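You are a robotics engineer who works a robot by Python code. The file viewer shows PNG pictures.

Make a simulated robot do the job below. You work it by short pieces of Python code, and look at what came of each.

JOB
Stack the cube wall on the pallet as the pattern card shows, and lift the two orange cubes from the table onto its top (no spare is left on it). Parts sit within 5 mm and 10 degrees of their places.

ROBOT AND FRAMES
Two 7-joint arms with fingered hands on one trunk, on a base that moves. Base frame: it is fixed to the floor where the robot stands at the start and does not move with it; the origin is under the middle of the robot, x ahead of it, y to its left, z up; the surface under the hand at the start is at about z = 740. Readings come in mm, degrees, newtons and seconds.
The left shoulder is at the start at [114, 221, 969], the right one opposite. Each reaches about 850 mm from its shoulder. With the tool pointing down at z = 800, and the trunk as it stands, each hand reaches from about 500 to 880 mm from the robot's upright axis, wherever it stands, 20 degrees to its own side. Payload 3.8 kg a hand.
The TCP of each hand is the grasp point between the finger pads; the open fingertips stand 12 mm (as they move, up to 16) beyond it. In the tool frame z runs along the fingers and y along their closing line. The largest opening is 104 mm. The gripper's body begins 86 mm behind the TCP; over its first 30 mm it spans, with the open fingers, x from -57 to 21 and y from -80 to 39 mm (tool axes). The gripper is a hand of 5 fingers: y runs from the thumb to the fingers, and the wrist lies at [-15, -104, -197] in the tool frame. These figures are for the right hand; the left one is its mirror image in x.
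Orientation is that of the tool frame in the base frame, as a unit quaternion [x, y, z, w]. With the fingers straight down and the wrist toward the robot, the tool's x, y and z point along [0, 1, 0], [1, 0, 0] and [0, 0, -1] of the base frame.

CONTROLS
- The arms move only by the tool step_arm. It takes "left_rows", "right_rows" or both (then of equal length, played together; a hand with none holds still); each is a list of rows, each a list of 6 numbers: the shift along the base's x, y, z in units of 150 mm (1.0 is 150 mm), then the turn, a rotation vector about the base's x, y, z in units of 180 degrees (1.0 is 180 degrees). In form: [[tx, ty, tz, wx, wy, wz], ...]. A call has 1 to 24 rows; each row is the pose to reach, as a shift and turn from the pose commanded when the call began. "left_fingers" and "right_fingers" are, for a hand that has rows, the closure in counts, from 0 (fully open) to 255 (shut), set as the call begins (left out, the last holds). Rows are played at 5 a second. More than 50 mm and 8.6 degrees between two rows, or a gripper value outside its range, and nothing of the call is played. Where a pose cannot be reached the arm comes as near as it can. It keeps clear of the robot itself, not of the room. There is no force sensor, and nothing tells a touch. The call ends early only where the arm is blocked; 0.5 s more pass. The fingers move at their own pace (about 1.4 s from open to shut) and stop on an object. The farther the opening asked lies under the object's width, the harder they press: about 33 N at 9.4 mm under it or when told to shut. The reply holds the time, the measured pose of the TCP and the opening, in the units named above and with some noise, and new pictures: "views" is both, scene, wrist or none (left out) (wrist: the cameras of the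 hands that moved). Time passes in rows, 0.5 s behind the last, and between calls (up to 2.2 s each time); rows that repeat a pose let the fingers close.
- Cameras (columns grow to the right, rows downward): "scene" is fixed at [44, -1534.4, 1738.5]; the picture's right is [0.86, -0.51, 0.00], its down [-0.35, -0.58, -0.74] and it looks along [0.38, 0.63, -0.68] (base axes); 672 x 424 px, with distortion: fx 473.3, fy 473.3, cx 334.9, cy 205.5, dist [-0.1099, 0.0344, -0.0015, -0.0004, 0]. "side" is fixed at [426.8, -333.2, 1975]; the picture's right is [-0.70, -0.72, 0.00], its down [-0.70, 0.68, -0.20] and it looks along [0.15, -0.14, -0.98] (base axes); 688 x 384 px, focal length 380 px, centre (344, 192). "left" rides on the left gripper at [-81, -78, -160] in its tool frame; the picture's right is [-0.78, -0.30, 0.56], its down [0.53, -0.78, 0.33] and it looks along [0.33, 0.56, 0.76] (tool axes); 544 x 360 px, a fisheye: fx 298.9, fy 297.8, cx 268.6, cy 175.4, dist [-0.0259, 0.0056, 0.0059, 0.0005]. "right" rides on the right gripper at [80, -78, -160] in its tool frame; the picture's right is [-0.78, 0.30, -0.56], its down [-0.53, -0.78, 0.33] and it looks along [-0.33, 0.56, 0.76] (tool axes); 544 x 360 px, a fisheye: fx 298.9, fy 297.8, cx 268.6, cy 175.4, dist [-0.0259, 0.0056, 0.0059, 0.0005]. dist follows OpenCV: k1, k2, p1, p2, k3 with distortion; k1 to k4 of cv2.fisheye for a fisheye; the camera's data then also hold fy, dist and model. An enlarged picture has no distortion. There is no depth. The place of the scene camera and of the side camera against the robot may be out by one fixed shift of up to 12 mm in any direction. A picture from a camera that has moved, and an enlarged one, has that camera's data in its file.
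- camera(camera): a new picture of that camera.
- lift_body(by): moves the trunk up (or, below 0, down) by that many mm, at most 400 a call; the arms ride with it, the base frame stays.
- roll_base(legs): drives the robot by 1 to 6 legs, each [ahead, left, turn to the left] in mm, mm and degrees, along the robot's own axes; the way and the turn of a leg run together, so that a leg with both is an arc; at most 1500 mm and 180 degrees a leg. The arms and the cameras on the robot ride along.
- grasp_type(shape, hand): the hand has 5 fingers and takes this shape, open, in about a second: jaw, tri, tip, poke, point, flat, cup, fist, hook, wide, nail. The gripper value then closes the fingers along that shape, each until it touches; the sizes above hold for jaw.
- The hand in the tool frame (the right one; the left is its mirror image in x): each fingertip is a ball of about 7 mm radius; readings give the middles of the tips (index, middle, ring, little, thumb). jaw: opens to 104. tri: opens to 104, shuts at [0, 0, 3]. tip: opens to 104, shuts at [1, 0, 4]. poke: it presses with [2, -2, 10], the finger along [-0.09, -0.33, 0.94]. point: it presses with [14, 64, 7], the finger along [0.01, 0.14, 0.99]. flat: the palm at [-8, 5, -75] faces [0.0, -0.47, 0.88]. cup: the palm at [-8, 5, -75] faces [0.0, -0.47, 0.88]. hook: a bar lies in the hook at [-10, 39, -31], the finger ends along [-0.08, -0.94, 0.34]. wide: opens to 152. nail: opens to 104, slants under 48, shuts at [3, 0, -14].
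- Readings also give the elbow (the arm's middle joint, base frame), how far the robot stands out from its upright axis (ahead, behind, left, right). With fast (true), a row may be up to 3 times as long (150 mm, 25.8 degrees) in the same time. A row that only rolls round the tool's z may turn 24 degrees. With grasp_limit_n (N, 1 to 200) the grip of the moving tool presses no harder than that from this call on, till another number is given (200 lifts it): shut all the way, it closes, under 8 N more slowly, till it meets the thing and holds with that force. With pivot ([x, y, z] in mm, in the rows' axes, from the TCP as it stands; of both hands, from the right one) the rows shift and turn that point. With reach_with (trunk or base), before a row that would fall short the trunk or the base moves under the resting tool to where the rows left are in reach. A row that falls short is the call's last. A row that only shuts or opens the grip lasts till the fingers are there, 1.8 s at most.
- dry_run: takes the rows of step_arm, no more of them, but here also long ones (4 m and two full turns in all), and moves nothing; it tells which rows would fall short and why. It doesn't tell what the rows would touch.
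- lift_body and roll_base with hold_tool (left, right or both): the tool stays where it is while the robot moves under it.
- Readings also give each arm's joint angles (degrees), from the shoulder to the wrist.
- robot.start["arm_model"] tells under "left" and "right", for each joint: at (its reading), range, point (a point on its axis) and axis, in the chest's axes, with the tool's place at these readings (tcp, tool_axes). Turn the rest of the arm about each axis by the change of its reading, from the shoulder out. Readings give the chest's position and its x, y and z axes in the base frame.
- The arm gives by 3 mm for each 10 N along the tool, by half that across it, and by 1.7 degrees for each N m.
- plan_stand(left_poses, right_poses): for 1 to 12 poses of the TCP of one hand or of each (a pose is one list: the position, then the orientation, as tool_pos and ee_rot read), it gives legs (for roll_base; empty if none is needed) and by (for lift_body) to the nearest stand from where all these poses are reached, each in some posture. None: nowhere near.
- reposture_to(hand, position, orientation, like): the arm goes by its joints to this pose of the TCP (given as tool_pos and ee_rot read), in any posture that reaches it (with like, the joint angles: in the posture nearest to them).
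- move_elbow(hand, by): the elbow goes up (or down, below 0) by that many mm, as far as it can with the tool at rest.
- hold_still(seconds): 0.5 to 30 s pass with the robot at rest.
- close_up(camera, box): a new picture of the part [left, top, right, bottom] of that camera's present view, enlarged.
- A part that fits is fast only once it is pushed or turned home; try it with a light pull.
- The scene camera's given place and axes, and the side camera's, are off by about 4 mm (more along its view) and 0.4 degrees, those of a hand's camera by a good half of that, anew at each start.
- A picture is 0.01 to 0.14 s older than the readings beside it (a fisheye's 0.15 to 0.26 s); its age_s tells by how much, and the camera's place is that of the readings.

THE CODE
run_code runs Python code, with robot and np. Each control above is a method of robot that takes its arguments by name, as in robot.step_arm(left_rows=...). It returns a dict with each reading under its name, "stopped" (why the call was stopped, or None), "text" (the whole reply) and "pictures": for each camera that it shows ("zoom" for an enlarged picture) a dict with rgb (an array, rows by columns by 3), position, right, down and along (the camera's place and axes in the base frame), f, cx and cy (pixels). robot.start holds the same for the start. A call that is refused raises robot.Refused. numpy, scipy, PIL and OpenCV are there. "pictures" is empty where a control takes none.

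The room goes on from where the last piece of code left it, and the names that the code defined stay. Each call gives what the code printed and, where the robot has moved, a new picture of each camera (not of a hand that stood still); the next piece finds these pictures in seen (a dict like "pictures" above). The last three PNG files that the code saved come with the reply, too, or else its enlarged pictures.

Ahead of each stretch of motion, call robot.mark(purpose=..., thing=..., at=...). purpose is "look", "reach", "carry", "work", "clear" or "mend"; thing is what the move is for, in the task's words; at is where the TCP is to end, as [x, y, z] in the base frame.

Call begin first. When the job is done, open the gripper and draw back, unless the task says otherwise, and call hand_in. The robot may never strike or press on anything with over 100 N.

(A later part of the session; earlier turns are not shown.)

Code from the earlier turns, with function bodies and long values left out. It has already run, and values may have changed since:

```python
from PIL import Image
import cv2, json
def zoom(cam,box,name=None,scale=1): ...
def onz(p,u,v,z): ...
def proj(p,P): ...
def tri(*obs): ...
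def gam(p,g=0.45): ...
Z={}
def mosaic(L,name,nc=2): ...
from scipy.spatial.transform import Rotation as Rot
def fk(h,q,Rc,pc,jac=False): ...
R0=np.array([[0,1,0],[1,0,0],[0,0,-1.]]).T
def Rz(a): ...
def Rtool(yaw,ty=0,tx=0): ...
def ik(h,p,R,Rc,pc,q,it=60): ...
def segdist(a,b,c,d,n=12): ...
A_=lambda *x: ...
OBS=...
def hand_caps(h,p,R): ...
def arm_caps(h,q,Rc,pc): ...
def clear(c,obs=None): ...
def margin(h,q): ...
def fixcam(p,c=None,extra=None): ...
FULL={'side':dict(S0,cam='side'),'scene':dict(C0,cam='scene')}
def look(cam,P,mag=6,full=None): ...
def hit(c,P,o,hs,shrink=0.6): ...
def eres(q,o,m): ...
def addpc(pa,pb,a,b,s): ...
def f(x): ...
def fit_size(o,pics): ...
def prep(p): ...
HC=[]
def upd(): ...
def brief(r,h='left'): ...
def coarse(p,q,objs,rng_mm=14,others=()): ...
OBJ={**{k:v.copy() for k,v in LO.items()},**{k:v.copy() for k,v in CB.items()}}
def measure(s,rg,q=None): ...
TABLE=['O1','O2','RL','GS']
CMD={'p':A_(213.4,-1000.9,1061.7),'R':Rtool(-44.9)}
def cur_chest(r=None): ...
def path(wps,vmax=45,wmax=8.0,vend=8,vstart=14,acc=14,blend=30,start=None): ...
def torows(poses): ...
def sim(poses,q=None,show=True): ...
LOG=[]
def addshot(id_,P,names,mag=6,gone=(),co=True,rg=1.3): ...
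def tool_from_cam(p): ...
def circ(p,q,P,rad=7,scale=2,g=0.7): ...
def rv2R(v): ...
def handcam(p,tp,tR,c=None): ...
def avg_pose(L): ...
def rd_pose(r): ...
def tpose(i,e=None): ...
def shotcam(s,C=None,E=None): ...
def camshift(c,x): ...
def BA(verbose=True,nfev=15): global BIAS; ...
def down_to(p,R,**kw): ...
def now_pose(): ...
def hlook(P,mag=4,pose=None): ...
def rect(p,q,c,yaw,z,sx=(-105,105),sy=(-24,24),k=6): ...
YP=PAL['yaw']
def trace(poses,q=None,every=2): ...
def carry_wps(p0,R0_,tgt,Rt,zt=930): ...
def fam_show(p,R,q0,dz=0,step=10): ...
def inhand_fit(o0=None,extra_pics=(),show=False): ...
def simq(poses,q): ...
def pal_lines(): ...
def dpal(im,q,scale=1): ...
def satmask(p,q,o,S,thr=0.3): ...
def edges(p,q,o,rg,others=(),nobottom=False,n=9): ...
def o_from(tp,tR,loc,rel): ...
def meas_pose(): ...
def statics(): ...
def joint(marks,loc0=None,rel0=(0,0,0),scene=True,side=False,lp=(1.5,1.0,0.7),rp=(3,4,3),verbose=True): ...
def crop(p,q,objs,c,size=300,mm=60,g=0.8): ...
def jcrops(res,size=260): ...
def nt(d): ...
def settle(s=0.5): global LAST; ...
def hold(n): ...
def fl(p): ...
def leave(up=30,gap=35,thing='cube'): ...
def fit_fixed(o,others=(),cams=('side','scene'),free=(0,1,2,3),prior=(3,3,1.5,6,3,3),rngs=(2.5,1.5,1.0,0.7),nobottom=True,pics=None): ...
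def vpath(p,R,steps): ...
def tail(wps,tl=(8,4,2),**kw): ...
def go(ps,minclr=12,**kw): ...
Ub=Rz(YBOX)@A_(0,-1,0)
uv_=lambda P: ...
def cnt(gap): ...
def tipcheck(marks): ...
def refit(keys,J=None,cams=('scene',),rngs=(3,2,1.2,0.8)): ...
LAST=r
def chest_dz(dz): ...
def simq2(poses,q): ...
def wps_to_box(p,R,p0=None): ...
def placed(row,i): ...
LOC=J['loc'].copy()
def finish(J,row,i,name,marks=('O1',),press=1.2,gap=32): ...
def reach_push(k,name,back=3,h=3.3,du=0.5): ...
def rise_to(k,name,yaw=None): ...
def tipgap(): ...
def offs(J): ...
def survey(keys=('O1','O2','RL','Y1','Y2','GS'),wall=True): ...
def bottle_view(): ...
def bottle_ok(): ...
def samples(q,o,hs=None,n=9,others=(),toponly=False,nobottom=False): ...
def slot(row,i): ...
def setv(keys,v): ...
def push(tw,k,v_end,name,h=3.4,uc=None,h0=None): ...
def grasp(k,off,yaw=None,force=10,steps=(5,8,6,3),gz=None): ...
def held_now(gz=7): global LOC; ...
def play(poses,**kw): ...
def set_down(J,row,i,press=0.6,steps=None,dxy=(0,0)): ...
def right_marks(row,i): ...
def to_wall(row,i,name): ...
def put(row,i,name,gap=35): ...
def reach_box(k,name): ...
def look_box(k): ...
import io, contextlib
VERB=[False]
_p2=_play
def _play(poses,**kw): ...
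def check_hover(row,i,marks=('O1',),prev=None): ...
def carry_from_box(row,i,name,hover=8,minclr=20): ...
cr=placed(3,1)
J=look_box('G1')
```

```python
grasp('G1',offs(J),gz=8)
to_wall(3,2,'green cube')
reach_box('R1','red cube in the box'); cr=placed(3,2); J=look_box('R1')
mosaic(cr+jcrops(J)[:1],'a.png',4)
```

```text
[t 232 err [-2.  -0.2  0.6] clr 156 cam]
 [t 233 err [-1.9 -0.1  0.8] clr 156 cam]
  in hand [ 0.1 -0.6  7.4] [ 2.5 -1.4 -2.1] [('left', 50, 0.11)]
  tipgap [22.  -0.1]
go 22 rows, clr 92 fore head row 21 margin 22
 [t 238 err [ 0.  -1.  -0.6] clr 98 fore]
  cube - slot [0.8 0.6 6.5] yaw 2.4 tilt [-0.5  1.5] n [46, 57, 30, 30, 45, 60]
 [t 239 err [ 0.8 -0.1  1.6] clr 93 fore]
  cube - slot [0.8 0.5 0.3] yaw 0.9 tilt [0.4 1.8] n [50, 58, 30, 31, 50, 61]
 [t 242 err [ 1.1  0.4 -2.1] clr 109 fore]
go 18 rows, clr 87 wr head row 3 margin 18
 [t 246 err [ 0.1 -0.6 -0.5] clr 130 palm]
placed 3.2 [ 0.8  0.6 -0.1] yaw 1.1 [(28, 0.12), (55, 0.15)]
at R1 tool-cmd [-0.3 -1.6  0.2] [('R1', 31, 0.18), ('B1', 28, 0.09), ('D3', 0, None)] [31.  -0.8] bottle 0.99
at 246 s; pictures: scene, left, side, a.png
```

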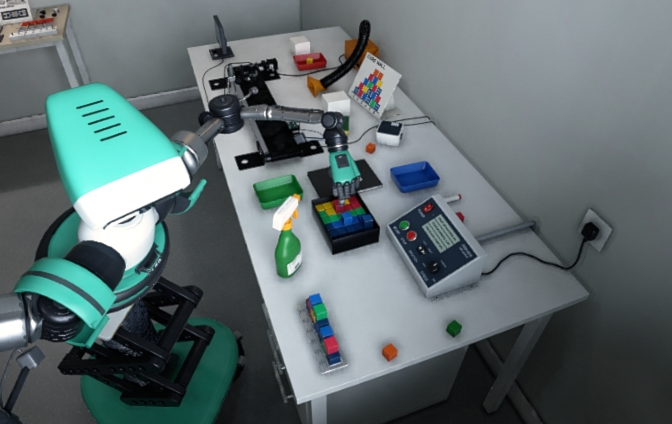

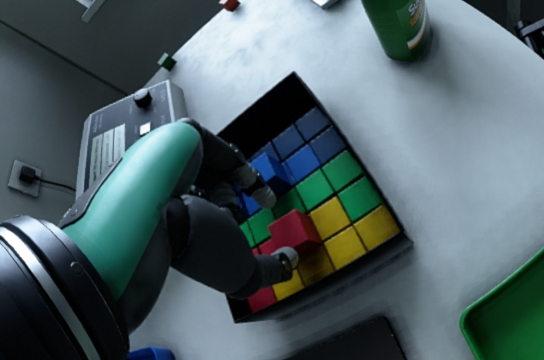

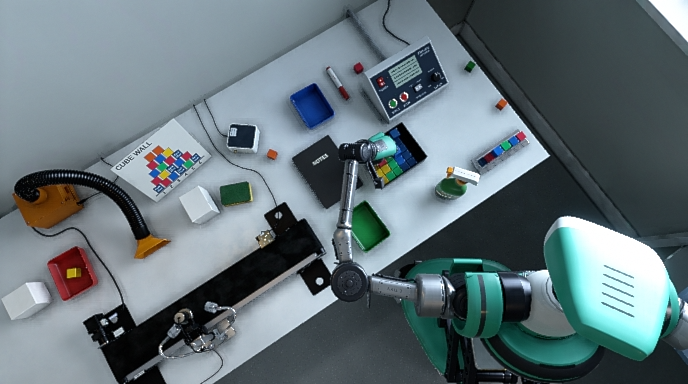

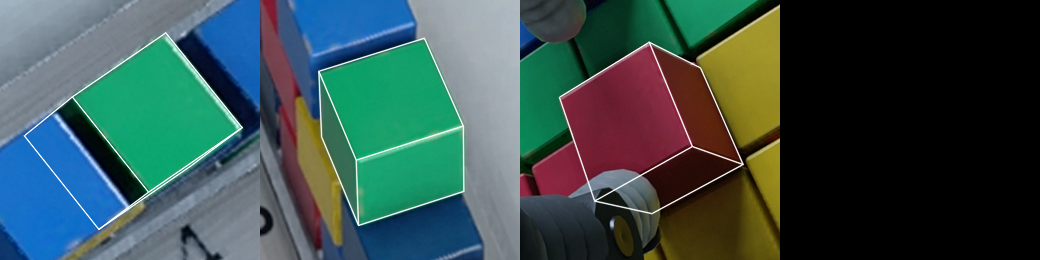

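```python
grasp('R1',offs(J)-Ub*0.4,gz=9.5,steps=(4,7,6,2.5))
to_wall(3,3,'red cube')
reach_box('D3','dark blue cube in the box'); cr=placed(3,3); J=look_box('D3')
cr+=refit(['D3'],J)
mosaic(cr,'a.png',4)
```

```text
[t 247 err [0.7 1.3 1.4] clr 135 palm]
 [t 248 err [0.7 1.2 1.6] clr 136 palm]
  in hand [-0.5 -1.3  9.6] [ 0.2 -0.3 -0. ] [('left', 48, 0.11)]
  tipgap [21.7 -1.2]
go 22 rows, clr 85 fore2 head row 21 margin 26
 [t 253 err [ 0.2 -1.  -0.3] clr 86 fore2]
  cube - slot [0.6 0.6 6.5] yaw 2.4 tilt [-0.9  0.4] n [48, 58, 33, 43, 52]
 [t 254 err [ 0.4 -1.1  0.5] clr 81 fore2]
  cube - slot [ 0.1  0.3 -0.4] yaw -1.7 tilt [-0.4  0.1] n [46, 53, 40, 49, 49]
 [t 256 err [-0.6 -1.1  1.8] clr 98 fore2]
go 18 rows, clr 98 wr head row 4 margin 24
 [t 261 err [-0.6 -0.4  1.5] clr 119 cam]
placed 3.3 [-0.5  0.4 -0. ] yaw -0.4 [(24, 0.13), (45, 0.18)]
at D3 tool-cmd [-1.8  0.8  0. ] [('D3', 39, 0.11), ('B1', 22, 0.19), ('GS', 17, 0.04), ('O1', 36, 0.2)] [32.8 -1. ] bottle 0.99
D3 [130.5  20.8] yaw -3.4 moved [ 0.1 -0.3] [(40, 0.17), (36, 0.09)]
at 261 s; pictures: scene, left, side, a.png
```

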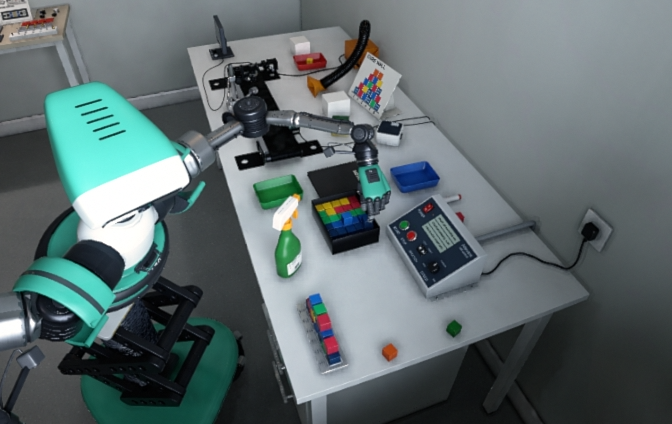

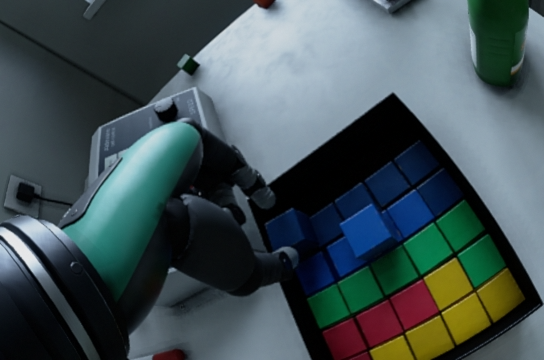

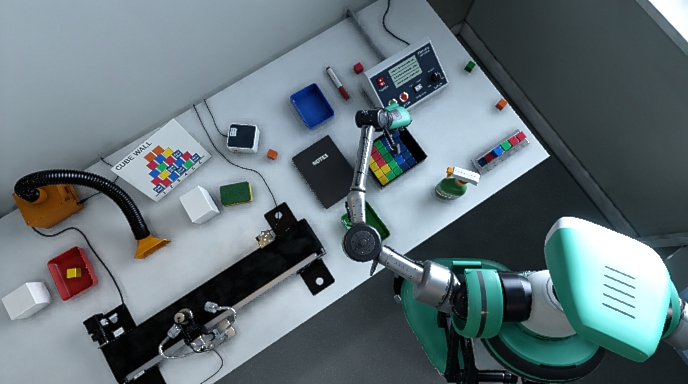

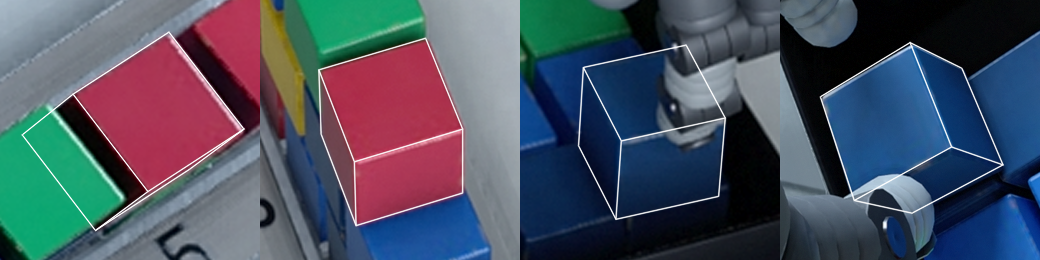

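```python
grasp('D3',offs(J)-Ub*0.4,gz=7.5)
to_wall(3,4,'dark blue cube')
reach_box('B1','blue cube in the box'); cr=placed(3,4); J=look_box('B1')
cr+=refit(['B1'],J)
mosaic(cr,'a.png',4)
```

```text
[t 262 err [ 0.8 -0.   0.2] clr 118 cam]
 [t 264 err [ 0.8 -0.   0.2] clr 118 cam]
  in hand [-1.6 -1.7  7.7] [ 1.1 -0.3 -0.3] [('left', 54, 0.12)]
  tipgap [22.3 -1.7]
go 21 rows, clr 101 fore2 head row 20 margin 21
 [t 268 err [ 0.5 -1.4  1. ] clr 88 elb]
  cube - slot [-0.1 -1.2  8. ] yaw -1.1 tilt [-0.7  0.8] n [45, 60, 50, 63]
 [t 270 err [ 0.  -1.7  2.2] clr 83 fore2]
  cube - slot [-0.4  0.2 -0.2] yaw 0.4 tilt [-0.6  0.6] n [37, 60, 50, 56]
 [t 272 err [-0.1 -0.2 -0.4] clr 100 elb]
go 18 rows, clr 91 cam head row 9 margin 21
 [t 276 err [0.2 0.2 0.7] clr 98 cam]
placed 3.4 [-0.6  0.1 -0.2] yaw 0.7 [(22, 0.31), (53, 0.16)]
at B1 tool-cmd [-1.7 -0.5  1. ] [('B1', 41, 0.23), ('GS', 17, 0.03), ('O1', 33, 0.15)] [31.8 -0.8] bottle 0.99
B1 [99.9 71.2] yaw 0.1 moved [ 0.1 -0.2] [(42, 0.11), (44, 0.2)]
at 276 s; pictures: scene, left, side, a.png
```

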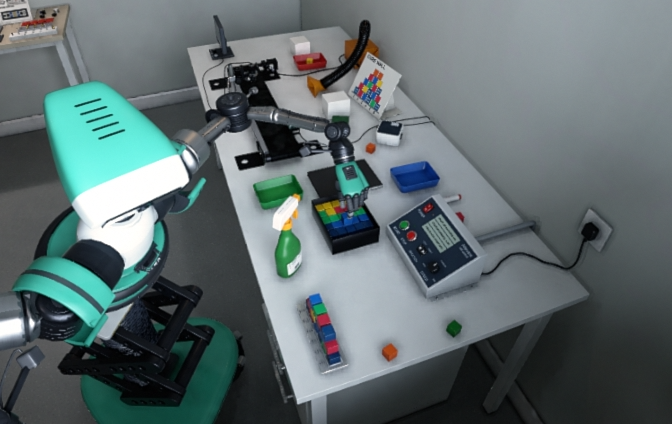

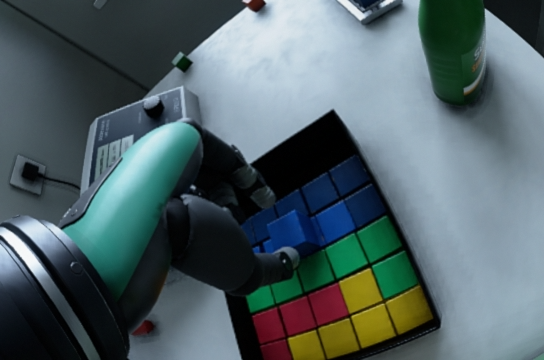

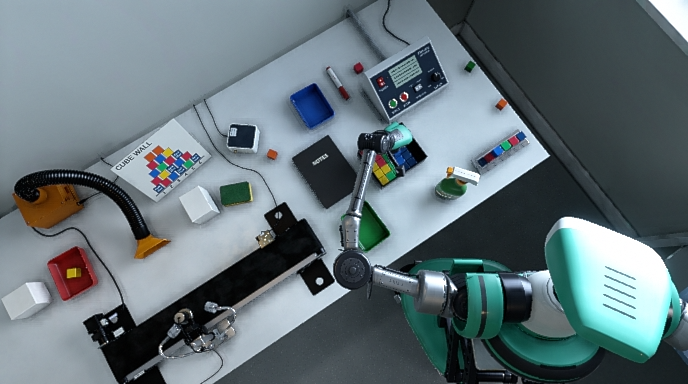

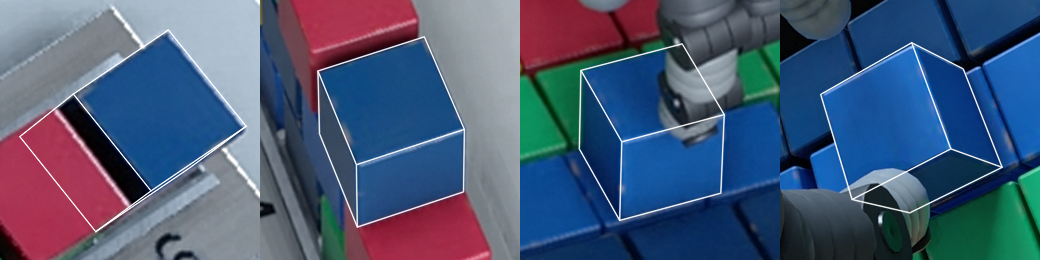

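```python
grasp('B1',offs(J)*0.6-Ub*0.4,gz=7.5)
to_wall(4,2,'blue cube')
S1=dict(robot.camera(camera='side')['pictures']['side'],cam='side'); C1=dict(robot.camera(camera='scene')['pictures']['scene'],cam='scene')
ZR1=dict(zoom('scene',[20,230,290,424]),cam='scene'); ZR2=dict(zoom('side',[370,230,600,384]),cam='side')
mosaic([gam(ZR1,0.6),gam(ZR2,0.6)],'a.png')
pr=HC[1]['pics'][3]; fr=dict(HC[1]['r']['pictures']['right'],cam='right') if 'right' in HC[1]['r']['pictures'] else None
print(HC[1]['r']['pictures'].keys(),LAST['robot x, y, heading'],LAST['stands out'],LAST['chest position'],LAST['trunk travel left (down, up)'])
fr=dict(FULL['right']); fr['position']=pr['position']; fr['right'],fr['down'],fr['along']=pr['right'],pr['down'],pr['along']; fr=fixcam(fr)
nn=Rz(-11)@A_(1,0,0); edge0=A_(221,-1101,742)
for nm,u,v in [('drawer bottom left',45,153),('drawer bottom right',148,156),('leg foot',162,163)]:
    P=onz(fr,u,v,0); print(nm,P,'inset',round((P-edge0)@nn))
print('table corner',onz(fr,270,66,742),onz(fixcam(S1),549,156,742))
```

```text
[t 277 err [-0.7 -0.9  0.3] clr 98 cam]
 [t 278 err [-0.8 -1.   0.5] clr 98 cam]
  in hand [-0.1 -1.5  7.3] [ 0.5 -1.5  0.1] [('left', 55, 0.06)]
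  tipgap [22.  -1.4]
go 21 rows, clr 91 cam head row 5 margin 22
 [t 283 err [-0.1  1.3  2.1]  clr 112 fore2]
  cube - slot [-0.   1.1  9.3] yaw -0.9 tilt [2.  0.4] n [58, 56, 27, 52, 63]
 [t 284 err [0.1 0.  2.1]  clr 105 fore2]
  cube - slot [-0.3 -0.7  0.3] yaw -0.3 tilt [ 0.2 -0.4] n [49, 58, 32, 50, 59]
 [t 287 err [-1.  -0.9  2.9]  clr 121 fore2]
dict_keys(['scene']) [-62.0, -587.8, -44.9] [620.0, 388.0, 341.0, 538.0] [-12.9, -637.6, 1000.3] [-88.0, 369.0]
drawer bottom left [ 391.6 -558.4    0. ] inset 64
drawer bottom right [  310.  -1002.4     0. ] inset 69
leg foot [  269.  -1057.6     0. ] inset 39
table corner [  216.5 -1094.3   742. ] [  218.5 -1096.6   742. ]
at 287 s; pictures: scene, left, side, a.png
```

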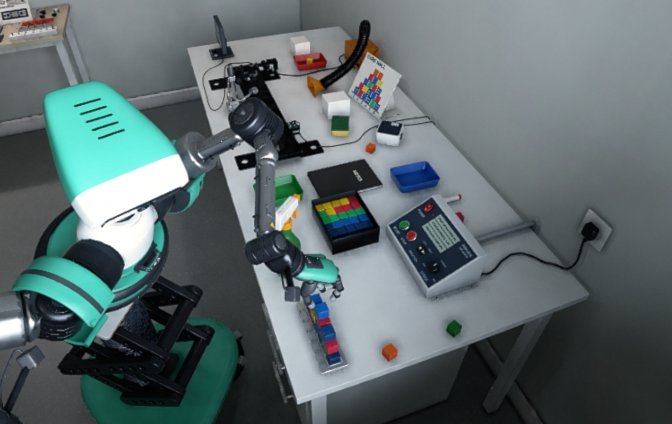

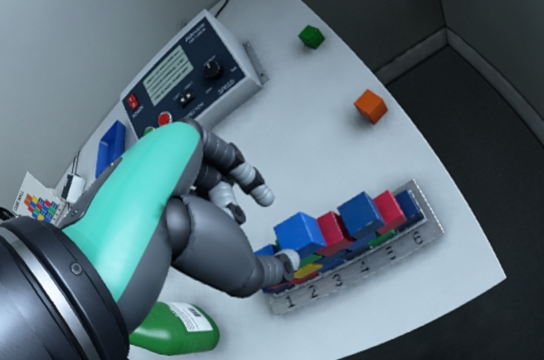

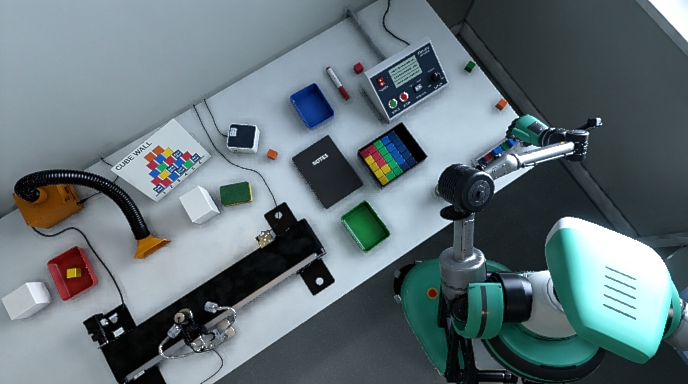

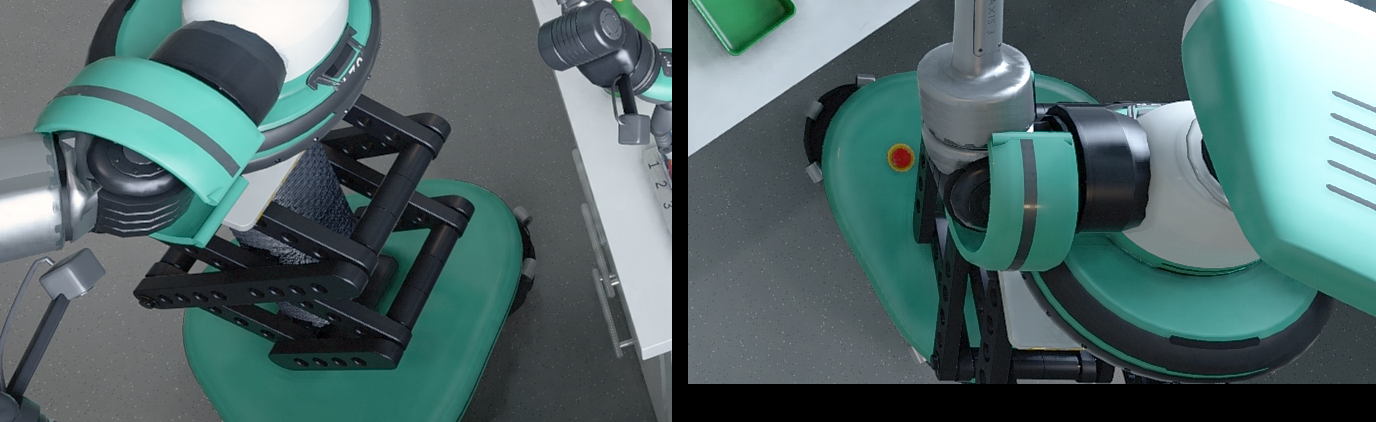

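```python
cr=None
pl=HC[1]['pics'][0]; fl_=dict(FULL['left']); fl_['position']=pl['position']; fl_['right'],fl_['down'],fl_['along']=pl['right'],pl['down'],pl['along']; fl_=fixcam(fl_)
P,e=tri((fr,45,153),(fl_,386,260)); print('drawer corner',P,e,'inset',(P-edge0)@nn)
for a,b in [((107,92),(401,160)),((102,121),(409,185)),((97,150),(413,212))]:
    P,e=tri((fr,*a),(fl_,*b)); print('handle',P,np.round(e),'inset',round((P-edge0)@nn))
sl=fixcam(dict(Z['s_left'],cam='side')); cl_=fixcam(dict(Z['c_left'],cam='scene'))
for nm,a,b in [('scope top',(590,547),(455,337)),('post top',(640,637),(325,343)),('led',(692,514),(465,494)),('motor',(300,550),(590,303)),('hose',(200,85),(1118,85)),('hood',(557,298),(828,538)),('white2',(88,436),(794,207))]:
    P,e=tri((sl,a[0]/2,a[1]/2),(cl_,b[0]/2,b[1]/2)); print(nm,P,np.round(e))
print('lamp base',onz(cl_,290/2,270/2,750),'top',[onz(cl_,232/2,38/2,z).round() for z in (900,950,1000)])
for nm,a,b in [('ctl BL',(201,166),(332,30)),('ctl BR',(420,37),(493,235))]:
    print(nm,tri((fixcam(dict(Z['s_ctl'],cam='side')),*a),(fixcam(dict(Z['c_ctl'],cam='scene')),*b))[0])
sr=fixcam(dict(Z['s_red'],cam='side')); print('ctl foot BL',onz(sr,362,283,742),'marker',onz(sr,140,148,751),onz(sr,258,338,751),'duct',onz(sr,470,90,750),onz(sr,410,15,750))
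Image.new('RGB',(8,8)).save('a.png')
```

```text
drawer corner [ 361.6 -566.    68.7] [3.5790908805802273, 3.579090880580399] inset 35.957290353143115
handle [ 271.8 -769.3  580.8] [23. 23.] inset -13
handle [ 279.3 -768.5  418.2] [14. 14.] inset -6
handle [ 300.5 -761.6  158.2] [2. 2.] inset 13
scope top [643.3  53.  928.7] [0. 0.]
post top [561.4  63.4 940.4] [0. 0.]
led [619.3   3.  847.5] [0. 0.]
motor [840.6 279.9 814. ] [2. 2.]
hose [1124.2   23.9 1003.3] [7. 7.]
hood [883.8  -2.  742. ] [1. 1.]
white2 [1055.5  358.1  811.7] [1. 1.]
lamp base [709.5 584.4 750. ] top [array([726., 690., 900.]), array([685., 557., 950.]), array([ 644.,  423., 1000.])]
ctl BL [ 833.2 -819.2  848. ]
ctl BR [  783.2 -1061.5   848.8]
ctl foot BL [ 828.4 -817.1  742. ] marker [ 967.2 -782.5  751. ] [ 841.6 -750.6  751. ] duct [ 866.4 -938.3  750. ] [ 922.  -947.1  750. ]
at 287 s; pictures: a.png
```

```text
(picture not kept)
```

```python
OBS2=dict(OBS)
OBS2.update({'ctlback':(A_(833,-819,848),A_(783,-1061,848),1),'ctlleft':(A_(833,-819,848),A_(810,-815,849),1),'ctlslope':(A_(810,-815,849),A_(675,-789,779),1),'ctlvert':(A_(833,-819,848),A_(831,-818,742),1),'power':(A_(790,-845,845),A_(770,-841,835),8),
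 'post':(A_(561,63,742),A_(561,63,940),25),'scope':(A_(643,53,850),A_(643,53,925),30),'scopearm':(A_(561,63,900),A_(643,53,900),35),'hose':(A_(930,0,790),A_(1124,24,1000),30),'hose2':(A_(1124,24,1000),A_(1230,40,900),30),
 'lamp':(A_(710,584,750),A_(690,560,960),50),'white':(A_(1030,395,775),A_(1030,395,780),52),'motor':(A_(820,280,790),A_(700,300,790),35),'wall':(slot(4,1),slot(4,3),25)})
tt=Rz(-11)@A_(0,-1,0)
def base_clear(x,y,hd):
    R2=Rz(hd)[:2,:2]; c=A_(x,y); W=[c+R2@w for w in (A_(110,170),A_(110,-170),A_(-190,0))]; W+=[(W[0]+W[1])/2,(W[0]+W[2])/2,(W[1]+W[2])/2]
    k=A_(362,-566); n2,t2=nn[:2],tt[:2]; segs=[(k,k+450*t2),(k,k+500*n2),(k-32*n2+120*t2,k-32*n2+330*t2)]
    dd=min(segdist(w,w+1e-3,a,b,2)-130 for w in W for a,b in segs)
    leg=min(np.linalg.norm(w-A_(-361,-958))-130 for w in W)
    L=[c+R2@w for w in (A_(200,140),A_(200,-140),A_(-230,140),A_(-230,-140))]
    return round(dd),round(leg),round(min((A_(218,-1097)-l)@n2 for l in L))
def chest_at(x,y,hd,z=1000):
    pt=20.8-0.075*(z-994.4); return Rz(hd)@Rot.from_euler('y',pt,degrees=True).as_matrix(),A_(x,y,z)+Rz(hd)@A_(207*np.sin(np.radians(pt)),0,0)
RLp=OBJ['RL'][:3]
def rl_pose(ty): R=Rtool(-103.5,ty); return RLp+A_(0,0,4)-R@A_(0,0,3.3),R
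for ty in (0,10,15,20,25):
    p,R=rl_pose(ty); c=hand_caps('left',p,R); c['palm']=(p+R@A_(8,-45,-120),p+R@A_(8,20,-80),30); print(ty,{k:(round(clear({k:v},OBS2)[0]),clear({k:v},OBS2)[2]) for k,v in c.items()})
res=[]
for hd in (-50,-65,-80,-95,-110):
    for x in range(60,260,20):
        for y in range(-460,-180,20):
            bc=base_clear(x,y,hd)
            if bc[0]<35 or bc[2]<45: continue
            Rc,pc=chest_at(x,y,hd); sh=pc+Rc@A_(39.7,221,0); p,R=rl_pose(15); res.append((round(np.linalg.norm(p+R@A_(15,-104,-197)-sh)),x,y,hd,bc))
for hd in (-50,-65,-80,-95,-110): print(sorted(r for r in res if r[3]==hd)[:2])
print(base_clear(-62,-588,-45))
Image.new('RGB',(8,8)).save('a.png')
```

```text
0 {'cam': (67, 'ctlleft'), 'boom': (90, 'ctlback'), 'wr': (57, 'ctlback'), 'palm': (41, 'ctlback'), 'fing': (64, 'ctlback')}
10 {'cam': (57, 'ctlleft'), 'boom': (79, 'ctlback'), 'wr': (40, 'ctlback'), 'palm': (25, 'ctlback'), 'fing': (51, 'ctlback')}
15 {'cam': (54, 'ctlslope'), 'boom': (74, 'ctlleft'), 'wr': (32, 'ctlback'), 'palm': (17, 'ctlback'), 'fing': (44, 'ctlback')}
20 {'cam': (52, 'ctlslope'), 'boom': (69, 'ctlleft'), 'wr': (24, 'ctlback'), 'palm': (8, 'ctlback'), 'fing': (37, 'ctlback')}
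25 {'cam': (48, 'ctlslope'), 'boom': (65, 'ctlleft'), 'wr': (17, 'ctlback'), 'palm': (-1, 'ctlback'), 'fing': (30, 'ctlback')}
[(708, 60, -400, -50, (86, 383, 45)), (720, 60, -380, -50, (104, 398, 48))]
[(668, 60, -400, -65, (41, 368, 57)), (672, 80, -360, -65, (66, 411, 45))]
[(640, 100, -340, -80, (35, 443, 58)), (646, 120, -300, -80, (65, 487, 46))]
[(612, 160, -280, -95, (37, 546, 53)), (623, 160, -260, -95, (56, 563, 57))]
[(641, 160, -240, -110, (53, 617, 46)), (648, 140, -260, -110, (46, 590, 62))]
(87, 179, 128)
at 287 s; pictures: a.png
```

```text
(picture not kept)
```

```python
def Rtilt(yaw,ty,tx): return Rz(yaw)@R0@Rot.from_euler('y',ty,degrees=True).as_matrix()@Rot.from_euler('x',tx,degrees=True).as_matrix()
def rl_pose(ty=14,tx=-7,yaw=-103.5): R=Rtilt(yaw,ty,tx); return RLp+A_(0,0,4)-R@A_(0,-0.5,3.3),R
def T2(s): return Rz(s[2]),A_(s[0],s[1],0)
def rebase(p,R,a,b):
    Ra,ta=T2(a); Rb,tb=T2(b); return Rb@Ra.T@(p-ta)+tb,Rb@Ra.T@R
def arc(s,leg,f=1):
    th=np.radians(leg[2]*f); a,l=leg[0]*f,leg[1]*f
    d=A_(a,l) if abs(th)<1e-6 else A_(np.sin(th)*a-(1-np.cos(th))*l,(1-np.cos(th))*a+np.sin(th)*l)/th
    return A_(*(A_(s[0],s[1])+Rz(s[2])[:2,:2]@d),s[2]+leg[2]*f)
def leg_to(s,g):
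    th=np.radians(g[2]-s[2]); d=Rz(-s[2])[:2,:2]@(A_(g[0],g[1])-A_(s[0],s[1]))
    M=np.eye(2) if abs(th)<1e-6 else np.array([[np.sin(th),-(1-np.cos(th))],[1-np.cos(th),np.sin(th)]])/th
    return [float(x) for x in np.linalg.solve(M,d)]+[float(g[2]-s[2])]
def simarm(poses,q,Rc,pc,obs=OBS2,skip=()):
    worst=(1e9,); wm=(1e9,); short=0
    for i,(p,R) in enumerate(poses):
        q,n=ik('left',p,R,Rc,pc,q); c,P=arm_caps('left',q,Rc,pc); c['palm']=(p+R@A_(12,-45,-120),p+R@A_(12,20,-80),33); c['tips']=(p+R@A_(0,-25,3),p+R@A_(0,25,3),17)
        worst=min(worst,clear(c,{k:v for k,v in obs.items() if k not in skip})+(i,)); wm=min(wm,margin('left',q)+(i,)); short=max(short,n)
    print(' rows',len(poses),'q',q.round(),'elb',P[3].round(),'clr %.0f %s %s @%d'%worst,'m %.0f j%d @%d'%wm,'SHORT' if short>1 else ''); return q
def simdrive(s,legs,q,z=1000):
    worst=(1e9,); bc=np.array([1e9]*3)
    for j,leg in enumerate(legs):
        for f in np.linspace(0,1,15):
            g=arc(s,leg,f); Rc,pc=chest_at(*g,z); c,P=arm_caps('left',q,Rc,pc); p,R,_=fk('left',q,Rc,pc); c['tips']=(p+R@A_(0,-25,3),p+R@A_(0,25,3),25)
            c['sh']=(P[1],P[0],85); worst=min(worst,clear(c,OBS2)+(j,round(f,2))); bc=np.minimum(bc,base_clear(*g))
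        s=arc(s,leg)
    print(' drive to',s,'arm clr %.0f %s %s'%worst[:3],worst[3:],'base',bc); return s
SM=A_(-62,-587.8,-44.9); SR=A_(166,-286,-95); print(base_clear(*SR))
p,R=rl_pose(); print('grasp',p,'wrist',p+R@A_(15,-104,-197))
tp_,tR_=rebase(p+A_(-75,45,195),R,SR,SM); print('transit pose at M',tp_)
p0=CMD['p'].copy()
psA=path([(A_(p0[0]+15,p0[1]+3,930),Rz(-3)@CMD['R'],40),(A_(540,-900,960),Rtool(-40),110),(A_(680,-650,970),Rz(-5)@tR_,110),(tp_,tR_)],vend=15)
q=simarm(psA,np.array(LAST['left_joint angles']),*cur_chest(),skip=('wall',))
for mid in [A_(110,-278,-95),A_(100,-260,-95)]:
    legs=[leg_to(SM,mid)]; legs.append(leg_to(mid,SR)); print(np.round(legs)); simdrive(SM,legs,q)
Rc,pc=chest_at(*SR)
psB=tail([(p+A_(-10,5,120),R,50),(p+A_(0,0,50),R,10),(p+A_(0,0,28),R)],start=(p+A_(-75,45,195),R)); q2=simarm(psB,q,Rc,pc); simarm([(p,R)],q2,Rc,pc)
Image.new('RGB',(8,8)).save('a.png')
```

```text
(30, 544, 46)
grasp [ 890.5 -856.8  761.8] wrist [ 891.3 -726.2  942.9]
transit pose at M [ 758.  -426.8  956.8]
 rows 19 q [ 163.   98. -106.   72.   88.  -80.  -41.] elb [ 376. -299.  973.] clr 123 wr head @6 m 7 j0 @18 
[[-240.  277.  -50.]
 [   3.   56.    0.]]
 drive to [ 166. -286.  -95.] arm clr 77 tips ctlleft (1, np.float64(0.86)) base [ 30. 179.  46.]
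[[-261.  273.  -50.]
 [  20.   68.    0.]]
 drive to [ 166. -286.  -95.] arm clr 77 tips ctlleft (1, np.float64(0.93)) base [ 30. 179.  46.]
 rows 10 q [ 138.   84. -128.   41.  135.  -52.  -73.] elb [ 659. -493.  994.] clr 27 palm ctlback @9 m 8 j0 @0 
 rows 1 q [ 132.   83. -130.   40.  143.  -49.  -77.] elb [ 658. -498.  990.] clr 20 palm ctlback @0 m 17 j2 @0
at 287 s; pictures: a.png
```

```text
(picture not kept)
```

```python
robot.mark(purpose='reach',thing='loose red cube behind the control box',at=fl(p))
VERB[0]=True
play(psA,gap=34); CMD['gap']=34
cr=placed(4,2)
q=np.array(LAST['left_joint angles']); mid=A_(108,-275,-95); leg=leg_to(SM,mid); simdrive(SM,[leg,leg_to(mid,SR)],q,LAST['chest position'][2])
def body_from(r):
    Rc,pc=cur_chest(r); hd=np.degrees(np.arctan2(-Rc[0,1],Rc[1,1])); pt=np.arcsin(-Rc[2,0]); c=pc-Rz(hd)@A_(207*np.sin(pt),0,0); return A_(c[0],c[1],hd)
def drive(legs):
    global LAST
    a=body_from(LAST); r=robot.roll_base(legs=legs); 
    if r['stopped']: print(r['text'])
    LAST=r; upd(); b=body_from(r); pr_,Rr=rebase(CMD['p'],CMD['R'],a,b); pm,Rm=meas_pose()
    dy=np.degrees(Rot.from_matrix(Rm@Rr.T).as_rotvec())[2]-0.25
    CMD['p']=A_(*(0.25*pr_[:2]+0.75*pm[:2]),pr_[2]); CMD['R']=Rz(0.7*dy)@Rr
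    print('base',r['robot x, y, heading'],'body',b,'clear',base_clear(*b),'tool',pm,'rode',pr_,'dyaw %.2f'%dy,'stopped',r['stopped']); return b
print(body_from(LAST))
b=drive([leg])
mosaic(cr,'a.png')
```

```text
t 291.5 cmd [ 758.  -426.8  956.8] err [-0.9  0.3  1.5] [0.1 0.1 0.1] gap 34.3 q [147  97 -93  72  91 -78 -41] chz 1000.4 clr 256 up
placed 4.2 [-0.2 -0.3 -0.2] yaw 0.5 [(35, 0.12), (54, 0.11)]
 drive to [ 166. -286.  -95.] arm clr 79 tips ctlleft (1, np.float64(0.86)) base [ 30. 179.  46.]
[ -63.4 -587.1  -44.9]
base [107.7, -276.6, -95.0] body [ 108.9 -270.1  -95. ] clear (65, 531, 105) tool [ 759.7 -796.2  958. ] rode [ 758.7 -797.6  956.8] dyaw 0.06 stopped None
at 294 s; pictures: scene, right, left, side, a.png
```

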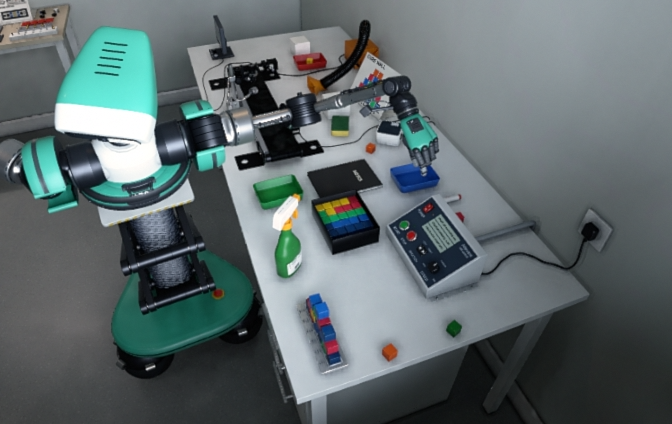

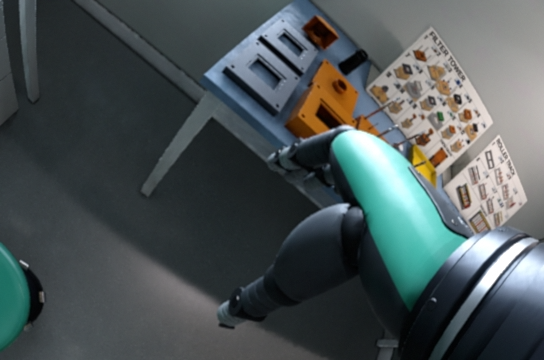

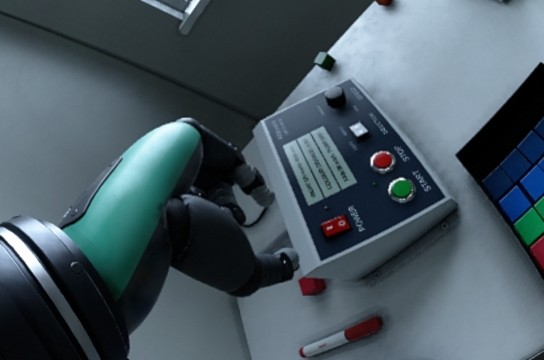

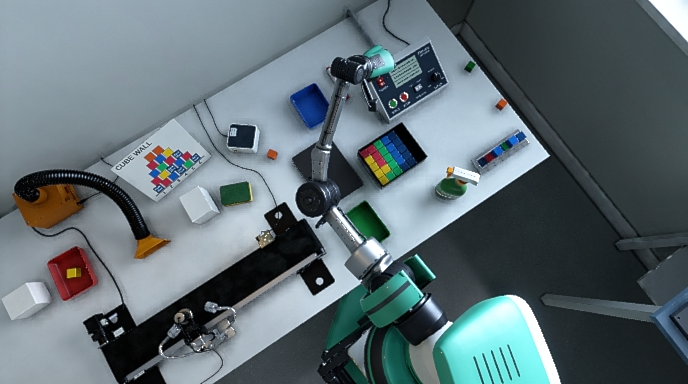

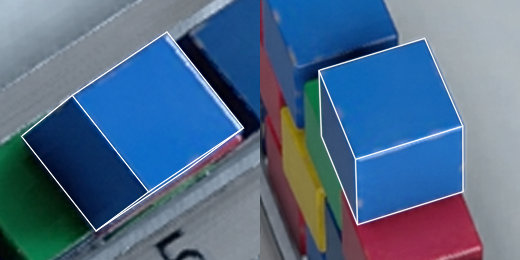

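```python
z1=dict(zoom('scene',[90,150,310,390]),cam='scene'); z2=dict(zoom('side',[290,225,470,384]),cam='side')
def outline(im,q,s,sc=1):
    R2=Rz(s[2]); c=A_(s[0],s[1],0)
    def pl(P,col): cv2.polylines(im,[np.round(proj(q,P)*sc).astype(np.int32)],True,col,1,cv2.LINE_AA)
    for z in (560,742): pl([c+R2@A_(x,y,z) for x,y in [(200,140),(200,-140),(-230,-140),(-230,140)]],(255,0,0) if z>700 else (255,255,0))
    pl([c+R2@A_(110+130*np.cos(t),170+130*np.sin(t),130) for t in np.linspace(0,6.28,30)],(0,128,255))
    pl([A_(362,-566,70),A_(362,-566,600)],(255,0,255))
    return im
mosaic([outline(gam(z1,.7).copy(),fixcam(z1),b),outline(gam(z2,.7).copy(),fixcam(z2),b)],'a.png')
```

```text
at 294 s; pictures: a.png
```

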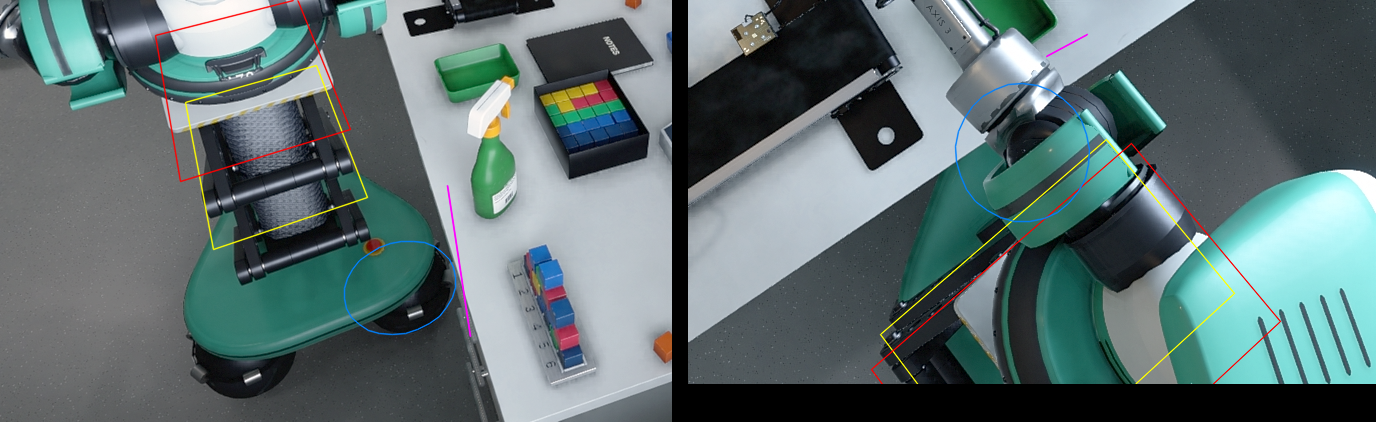

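```python
b=drive([leg_to(b,SR)])
p,R=rl_pose()
psB=tail([(p+A_(-6,4,135),R,40),(p+A_(0,0,55),R,10),(p+A_(0,0,30),R)]); q2=simarm(psB,np.array(LAST['left_joint angles']),*cur_chest()); simarm([(p,R)],q2,*cur_chest())
print(np.array([x[0] for x in psB]).round())
t=robot.dry_run(left_rows=torows(psB+[(p,R)]))['text']; print(t)
if 'every row is in reach' in t:
    play(psB); upd(); tp,tR=avg_pose([meas_pose(),meas_pose(),(CMD['p'],CMD['R'])])
    pics=[hlook(OBJ['RL'][:3],4.5,(tp,tR))]
    o,info,c=fit_fixed(OBJ['RL'],pics=pics,free=(0,1,3),prior=(3,3,1.5,4),nobottom=False); print(o,OBJ['RL'],info,tp-CMD['p'],tipgap())
    mosaic(c+[cv2.resize(look('scene',CMD['p']+A_(0,0,50),4)['rgb'],None,fx=.8,fy=.8)],'a.png')
```

```text
base [162.6, -284.8, -94.9] body [ 164.5 -287.7  -95. ] clear (28, 542, 47) tool [ 814.  -814.1  958.8] rode [ 814.7 -814.6  956.8] dyaw 0.06 stopped None
 rows 10 q [ 125.   85. -111.   40.  131.  -54.  -72.] elb [ 658. -494.  990.] clr 27 palm ctlback @9 m 23 j0 @0 
 rows 1 q [ 119.   84. -113.   39.  139.  -50.  -76.] elb [ 657. -498.  984.] clr 20 palm ctlback @0 m 25 j4 @0 
[[ 823. -819.  949.]
 [ 840. -828.  935.]
 [ 864. -842.  914.]
 [ 884. -853.  877.]
 [ 889. -856.  842.]
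 [ 890. -857.  819.]
 [ 891. -857.  806.]
 [ 891. -857.  798.]
 [ 891. -857.  794.]
 [ 891. -857.  792.]]
every row is in reach
left fingertips at the last pose, as now bent (base frame): [[886.0, -880.0, 761.0], [890.0, -846.0, 809.0], [906.0, -845.0, 821.0], [915.0, -846.0, 830.0], [899.0, -833.0, 757.0]]
t 298.1 cmd [ 890.5 -856.8  791.8] err [ 1.8 -0.5  2.6] [ 0.2 -0.   0.4] gap 34.4 q [ 119   85 -104   40  128  -54  -71] chz 1000.2 clr 229 up
[ 891.8 -855.1  754.6  -10.9] [ 891.3 -856.9  754.6  -13.5] [(57, 0.12)] [ 1.5 -0.7  1.5] (np.float64(34.9), np.float64(-0.9499999999999993))
at 298 s; pictures: scene, right, left, side, a.png
```

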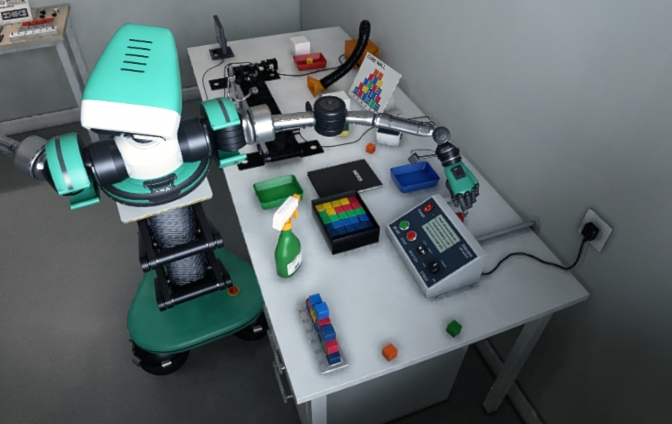

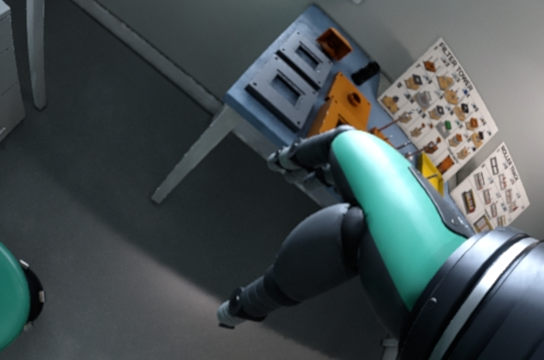

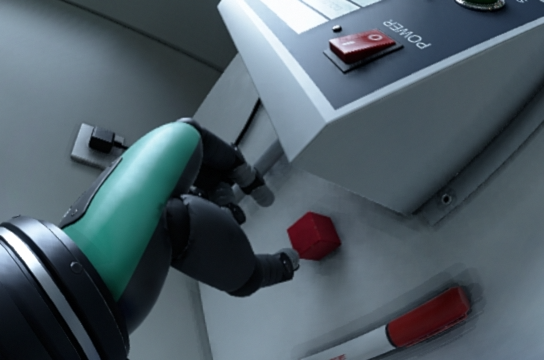

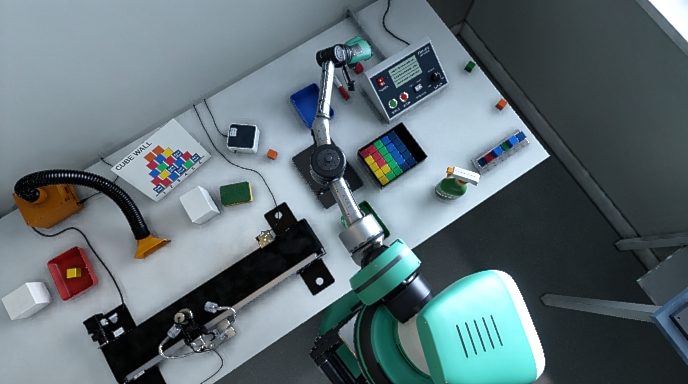

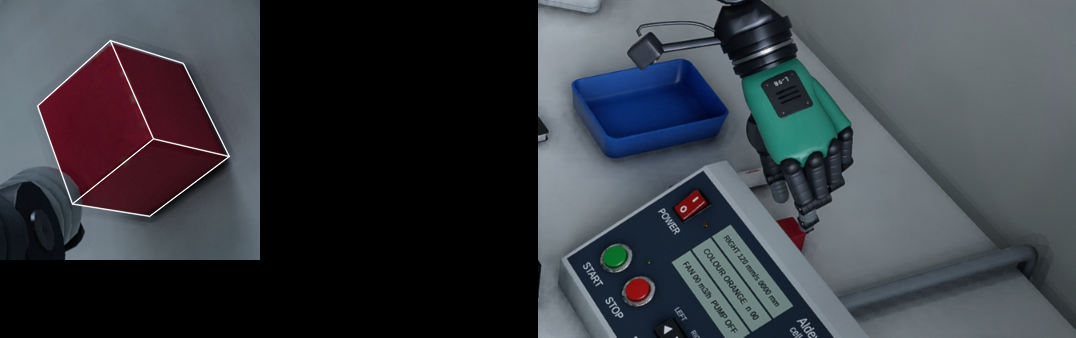

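```python
OBJ['RL'][3]=-12.3
J=joint(['RL']); off=J['tp']-CMD['p']; print(off)
p,R=rl_pose(yaw=-102.3)
play(vpath(p-0.85*off,R,(6,10,8,4,2)))
r=play(hold(1),gap=0,force=10); CMD['gap']=0
RLo=OBJ.pop('RL'); TABLE.remove('RL')
def rel_for(o,tR,yawoff):  # turn of the cube against the tool, as joint() counts it
    return np.degrees(Rot.from_matrix(tR.T@Rz(o[3]+yawoff)@R0).as_rotvec())
tp,tR=CMD['p']+0.85*off,CMD['R']; loc0=tR.T@(RLo[:3]-tp); rel0=rel_for(RLo,tR,-90); print(loc0,rel0)
J=joint([],loc0,rel0,scene=False,lp=(2,1.5,1.2)); LOC=J['loc'].copy(); REL=J['rel'].copy(); print(tipgap(),LAST['left_fingertips'])
mosaic(jcrops(J,320),'a.png')
```

```text
tool-cmd [ 0.5 -1.9  2.5] (vs readings [-1.8 -0.9  0.2] ) rot [0.2 0.  0.3] [('RL', 54, 0.08)]
[ 0.5 -1.9  2.5]
t 299.5 cmd [ 890.1 -855.2  759.7] err [0.7 0.2 0.1] [ 0.2  0.1 -0.1] gap 34.4 q [ 114   85 -106   41  135  -49  -73] chz 1000.2 clr 230 up
t 301.0 cmd [ 890.1 -855.2  759.7] err [0.8 0.1 0.2] [ 0.2  0.  -0. ] gap 22.9 q [ 114   85 -106   41  135  -49  -73] chz 1000.2 clr 230 up
[-1.  -1.   7.2] [  7.  -14.   -0.9]
tool-cmd [ 1.4 -0.5  0.4] (vs readings [0. 0. 0.] ) rot [ 0.2  0.  -0. ] loc [0.3 0.2 6.5] rel [  4.7 -14.9   1.4] cube [ 893.1 -857.1  753.9 -104.9   -0.8   -1.9] [('left', 58, 0.08)]
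(np.float64(21.200000000000003), np.float64(0.20000000000000107)) [[-0.2, 17.8, 4.0], [7.6, -3.0, -53.7], [23.8, -7.0, -60.9], [34.8, -7.7, -67.0], [-0.1, -17.4, 3.8]]
at 301 s; pictures: scene, left, side, a.png
```

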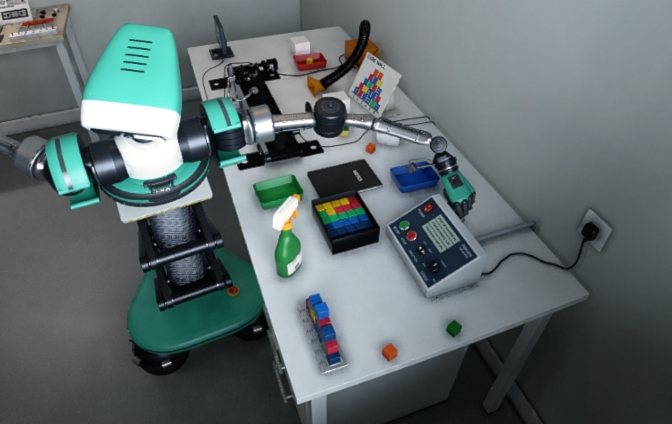

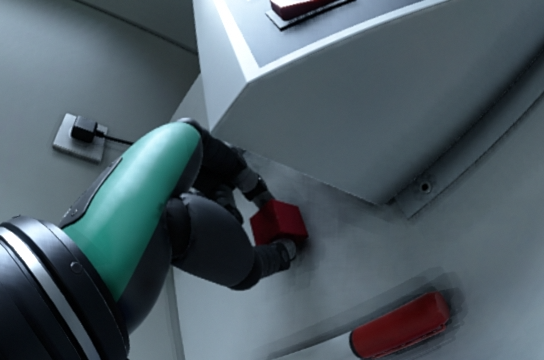

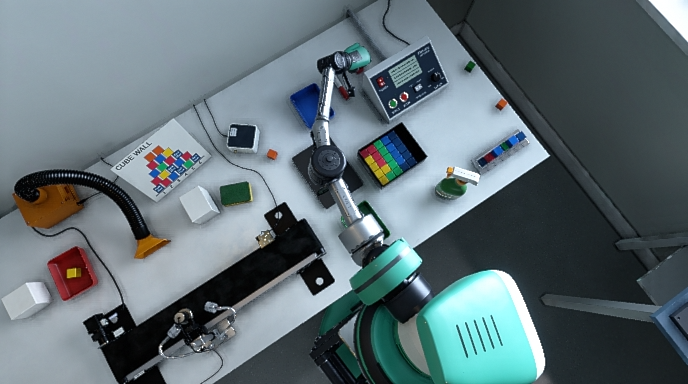

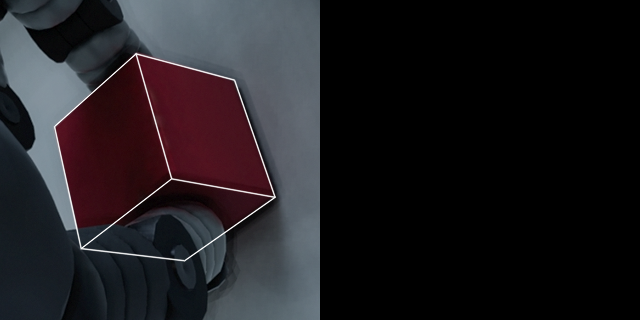

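```python
robot.mark(purpose='carry',thing='red cube to row 4, place 1',at=fl(slot(4,1)+A_(0,0,7)))
p0=CMD['p'].copy(); R=CMD['R'].copy()
ps=path([(p0+A_(0,0,60),R,10),(p0+A_(-6,4,150),R,40),(p0+A_(-80,45,215),R)],vstart=7,acc=10,vend=14); simarm(ps,np.array(LAST['left_joint angles']),*cur_chest())
play(ps)
J=joint([],LOC,REL,scene=True,lp=(1.5,1.5,1.2)); LOC=J['loc'].copy(); REL=J['rel'].copy()
def level_R(rel,yaw=YP): return Rz(yaw)@R0@rv2R(rel).T   # tool turn at which the held cube is level and square
def wall_path(start,row,i,R,loc,via,hover=8):
    t=slot(row,i)+A_(0,0,hover)-R@loc; zt=t[2]+60
    return tail(via+[(A_(t[0]+5,t[1]+1,zt),Rz(-4)@R,38),(t+A_(0,0,28),R,6),(t,R)],start=start)
b=body_from(LAST); q=np.array(LAST['left_joint angles'])
for g in [A_(-62,-588,-45),A_(-30,-520,-52),A_(0,-480,-58),A_(-20,-500,-45)]:
    leg=leg_to(b,g); print(g,np.round(leg)); simdrive(b,[leg],q); st_=rebase(CMD['p'],CMD['R'],b,g); Rw=level_R(REL)
    ps=wall_path(st_,4,1,Rw,LOC,[(A_(600,-750,980),Rz(-55)@Rw,120),(A_(490,-945,965),Rz(-50)@Rw,100)]); simarm(ps,q,*chest_at(*g),skip=('wall',))
mosaic(jcrops(J,320),'a.png')
```

```text
rows 10 q [143.  97. -87.  73.  90. -80. -39.] elb [ 668. -435.  985.] clr 20 palm ctlback @0 m 27 j0 @9 
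t 303.6 cmd [ 810.1 -810.2  974.7] err [-0.4  2.5  0.6] [0.1 0.  0.1] gap 22.9 q [137  97 -80  73  90 -80 -38] chz 996.1 clr 247 up
tool-cmd [-0.3  2.2  0.6] (vs readings [-0.5 -0.2 -0.7] ) rot [ 0.2 -0.   0.1] loc [0.4 0.8 6.9] rel [  7.  -14.6  -1.2] cube [ 811.4 -810.   968.8 -102.    -0.6    0.2] [('left', 60, 0.09), ('scene', 50, 0.13)]
[ -62. -588.  -45.] [ 211. -327.   50.]
 drive to [ -62. -588.  -45.] arm clr 103 tips ctlleft (0, np.float64(0.0)) base [ 28. 179.  46.]
 rows 24 q [ 126.   12.  -97.   95.   68. -113.  103.] elb [ 393. -686. 1062.] clr 38 elb head @23 m 0 j5 @19 
[ -30. -520.  -52.] [ 171. -259.   43.]
 drive to [ -30. -520.  -52.] arm clr 103 tips ctlleft (0, np.float64(0.0)) base [ 28. 232.  46.]
 rows 24 q [ 128.    7. -101.   85.   72. -112.  104.] elb [ 392. -686. 1070.] clr 45 elb head @23 m 2 j5 @19 
[   0. -480.  -58.] [ 151. -209.   37.]
 drive to [  -0. -480.  -58.] arm clr 103 tips ctlleft (0, np.float64(0.0)) base [ 28. 273.  46.]
 rows 23 q [ 129.    7. -104.   80.   75. -112.  106.] elb [ 398. -690. 1073.] clr 45 elb head @22 m 1 j5 @18 
[ -20. -500.  -45.] [ 140. -255.   50.]
 drive to [ -20. -500.  -45.] arm clr 103 tips ctlleft (0, np.float64(0.0)) base [ 28. 266.  46.]
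 rows 26 q [ 125.   -8.  -98.   68.   68. -110.   97.] elb [ 359. -667. 1054.] clr 44 fore2 head @25 m 4 j5 @21
at 304 s; pictures: scene, left, side, a.png
```

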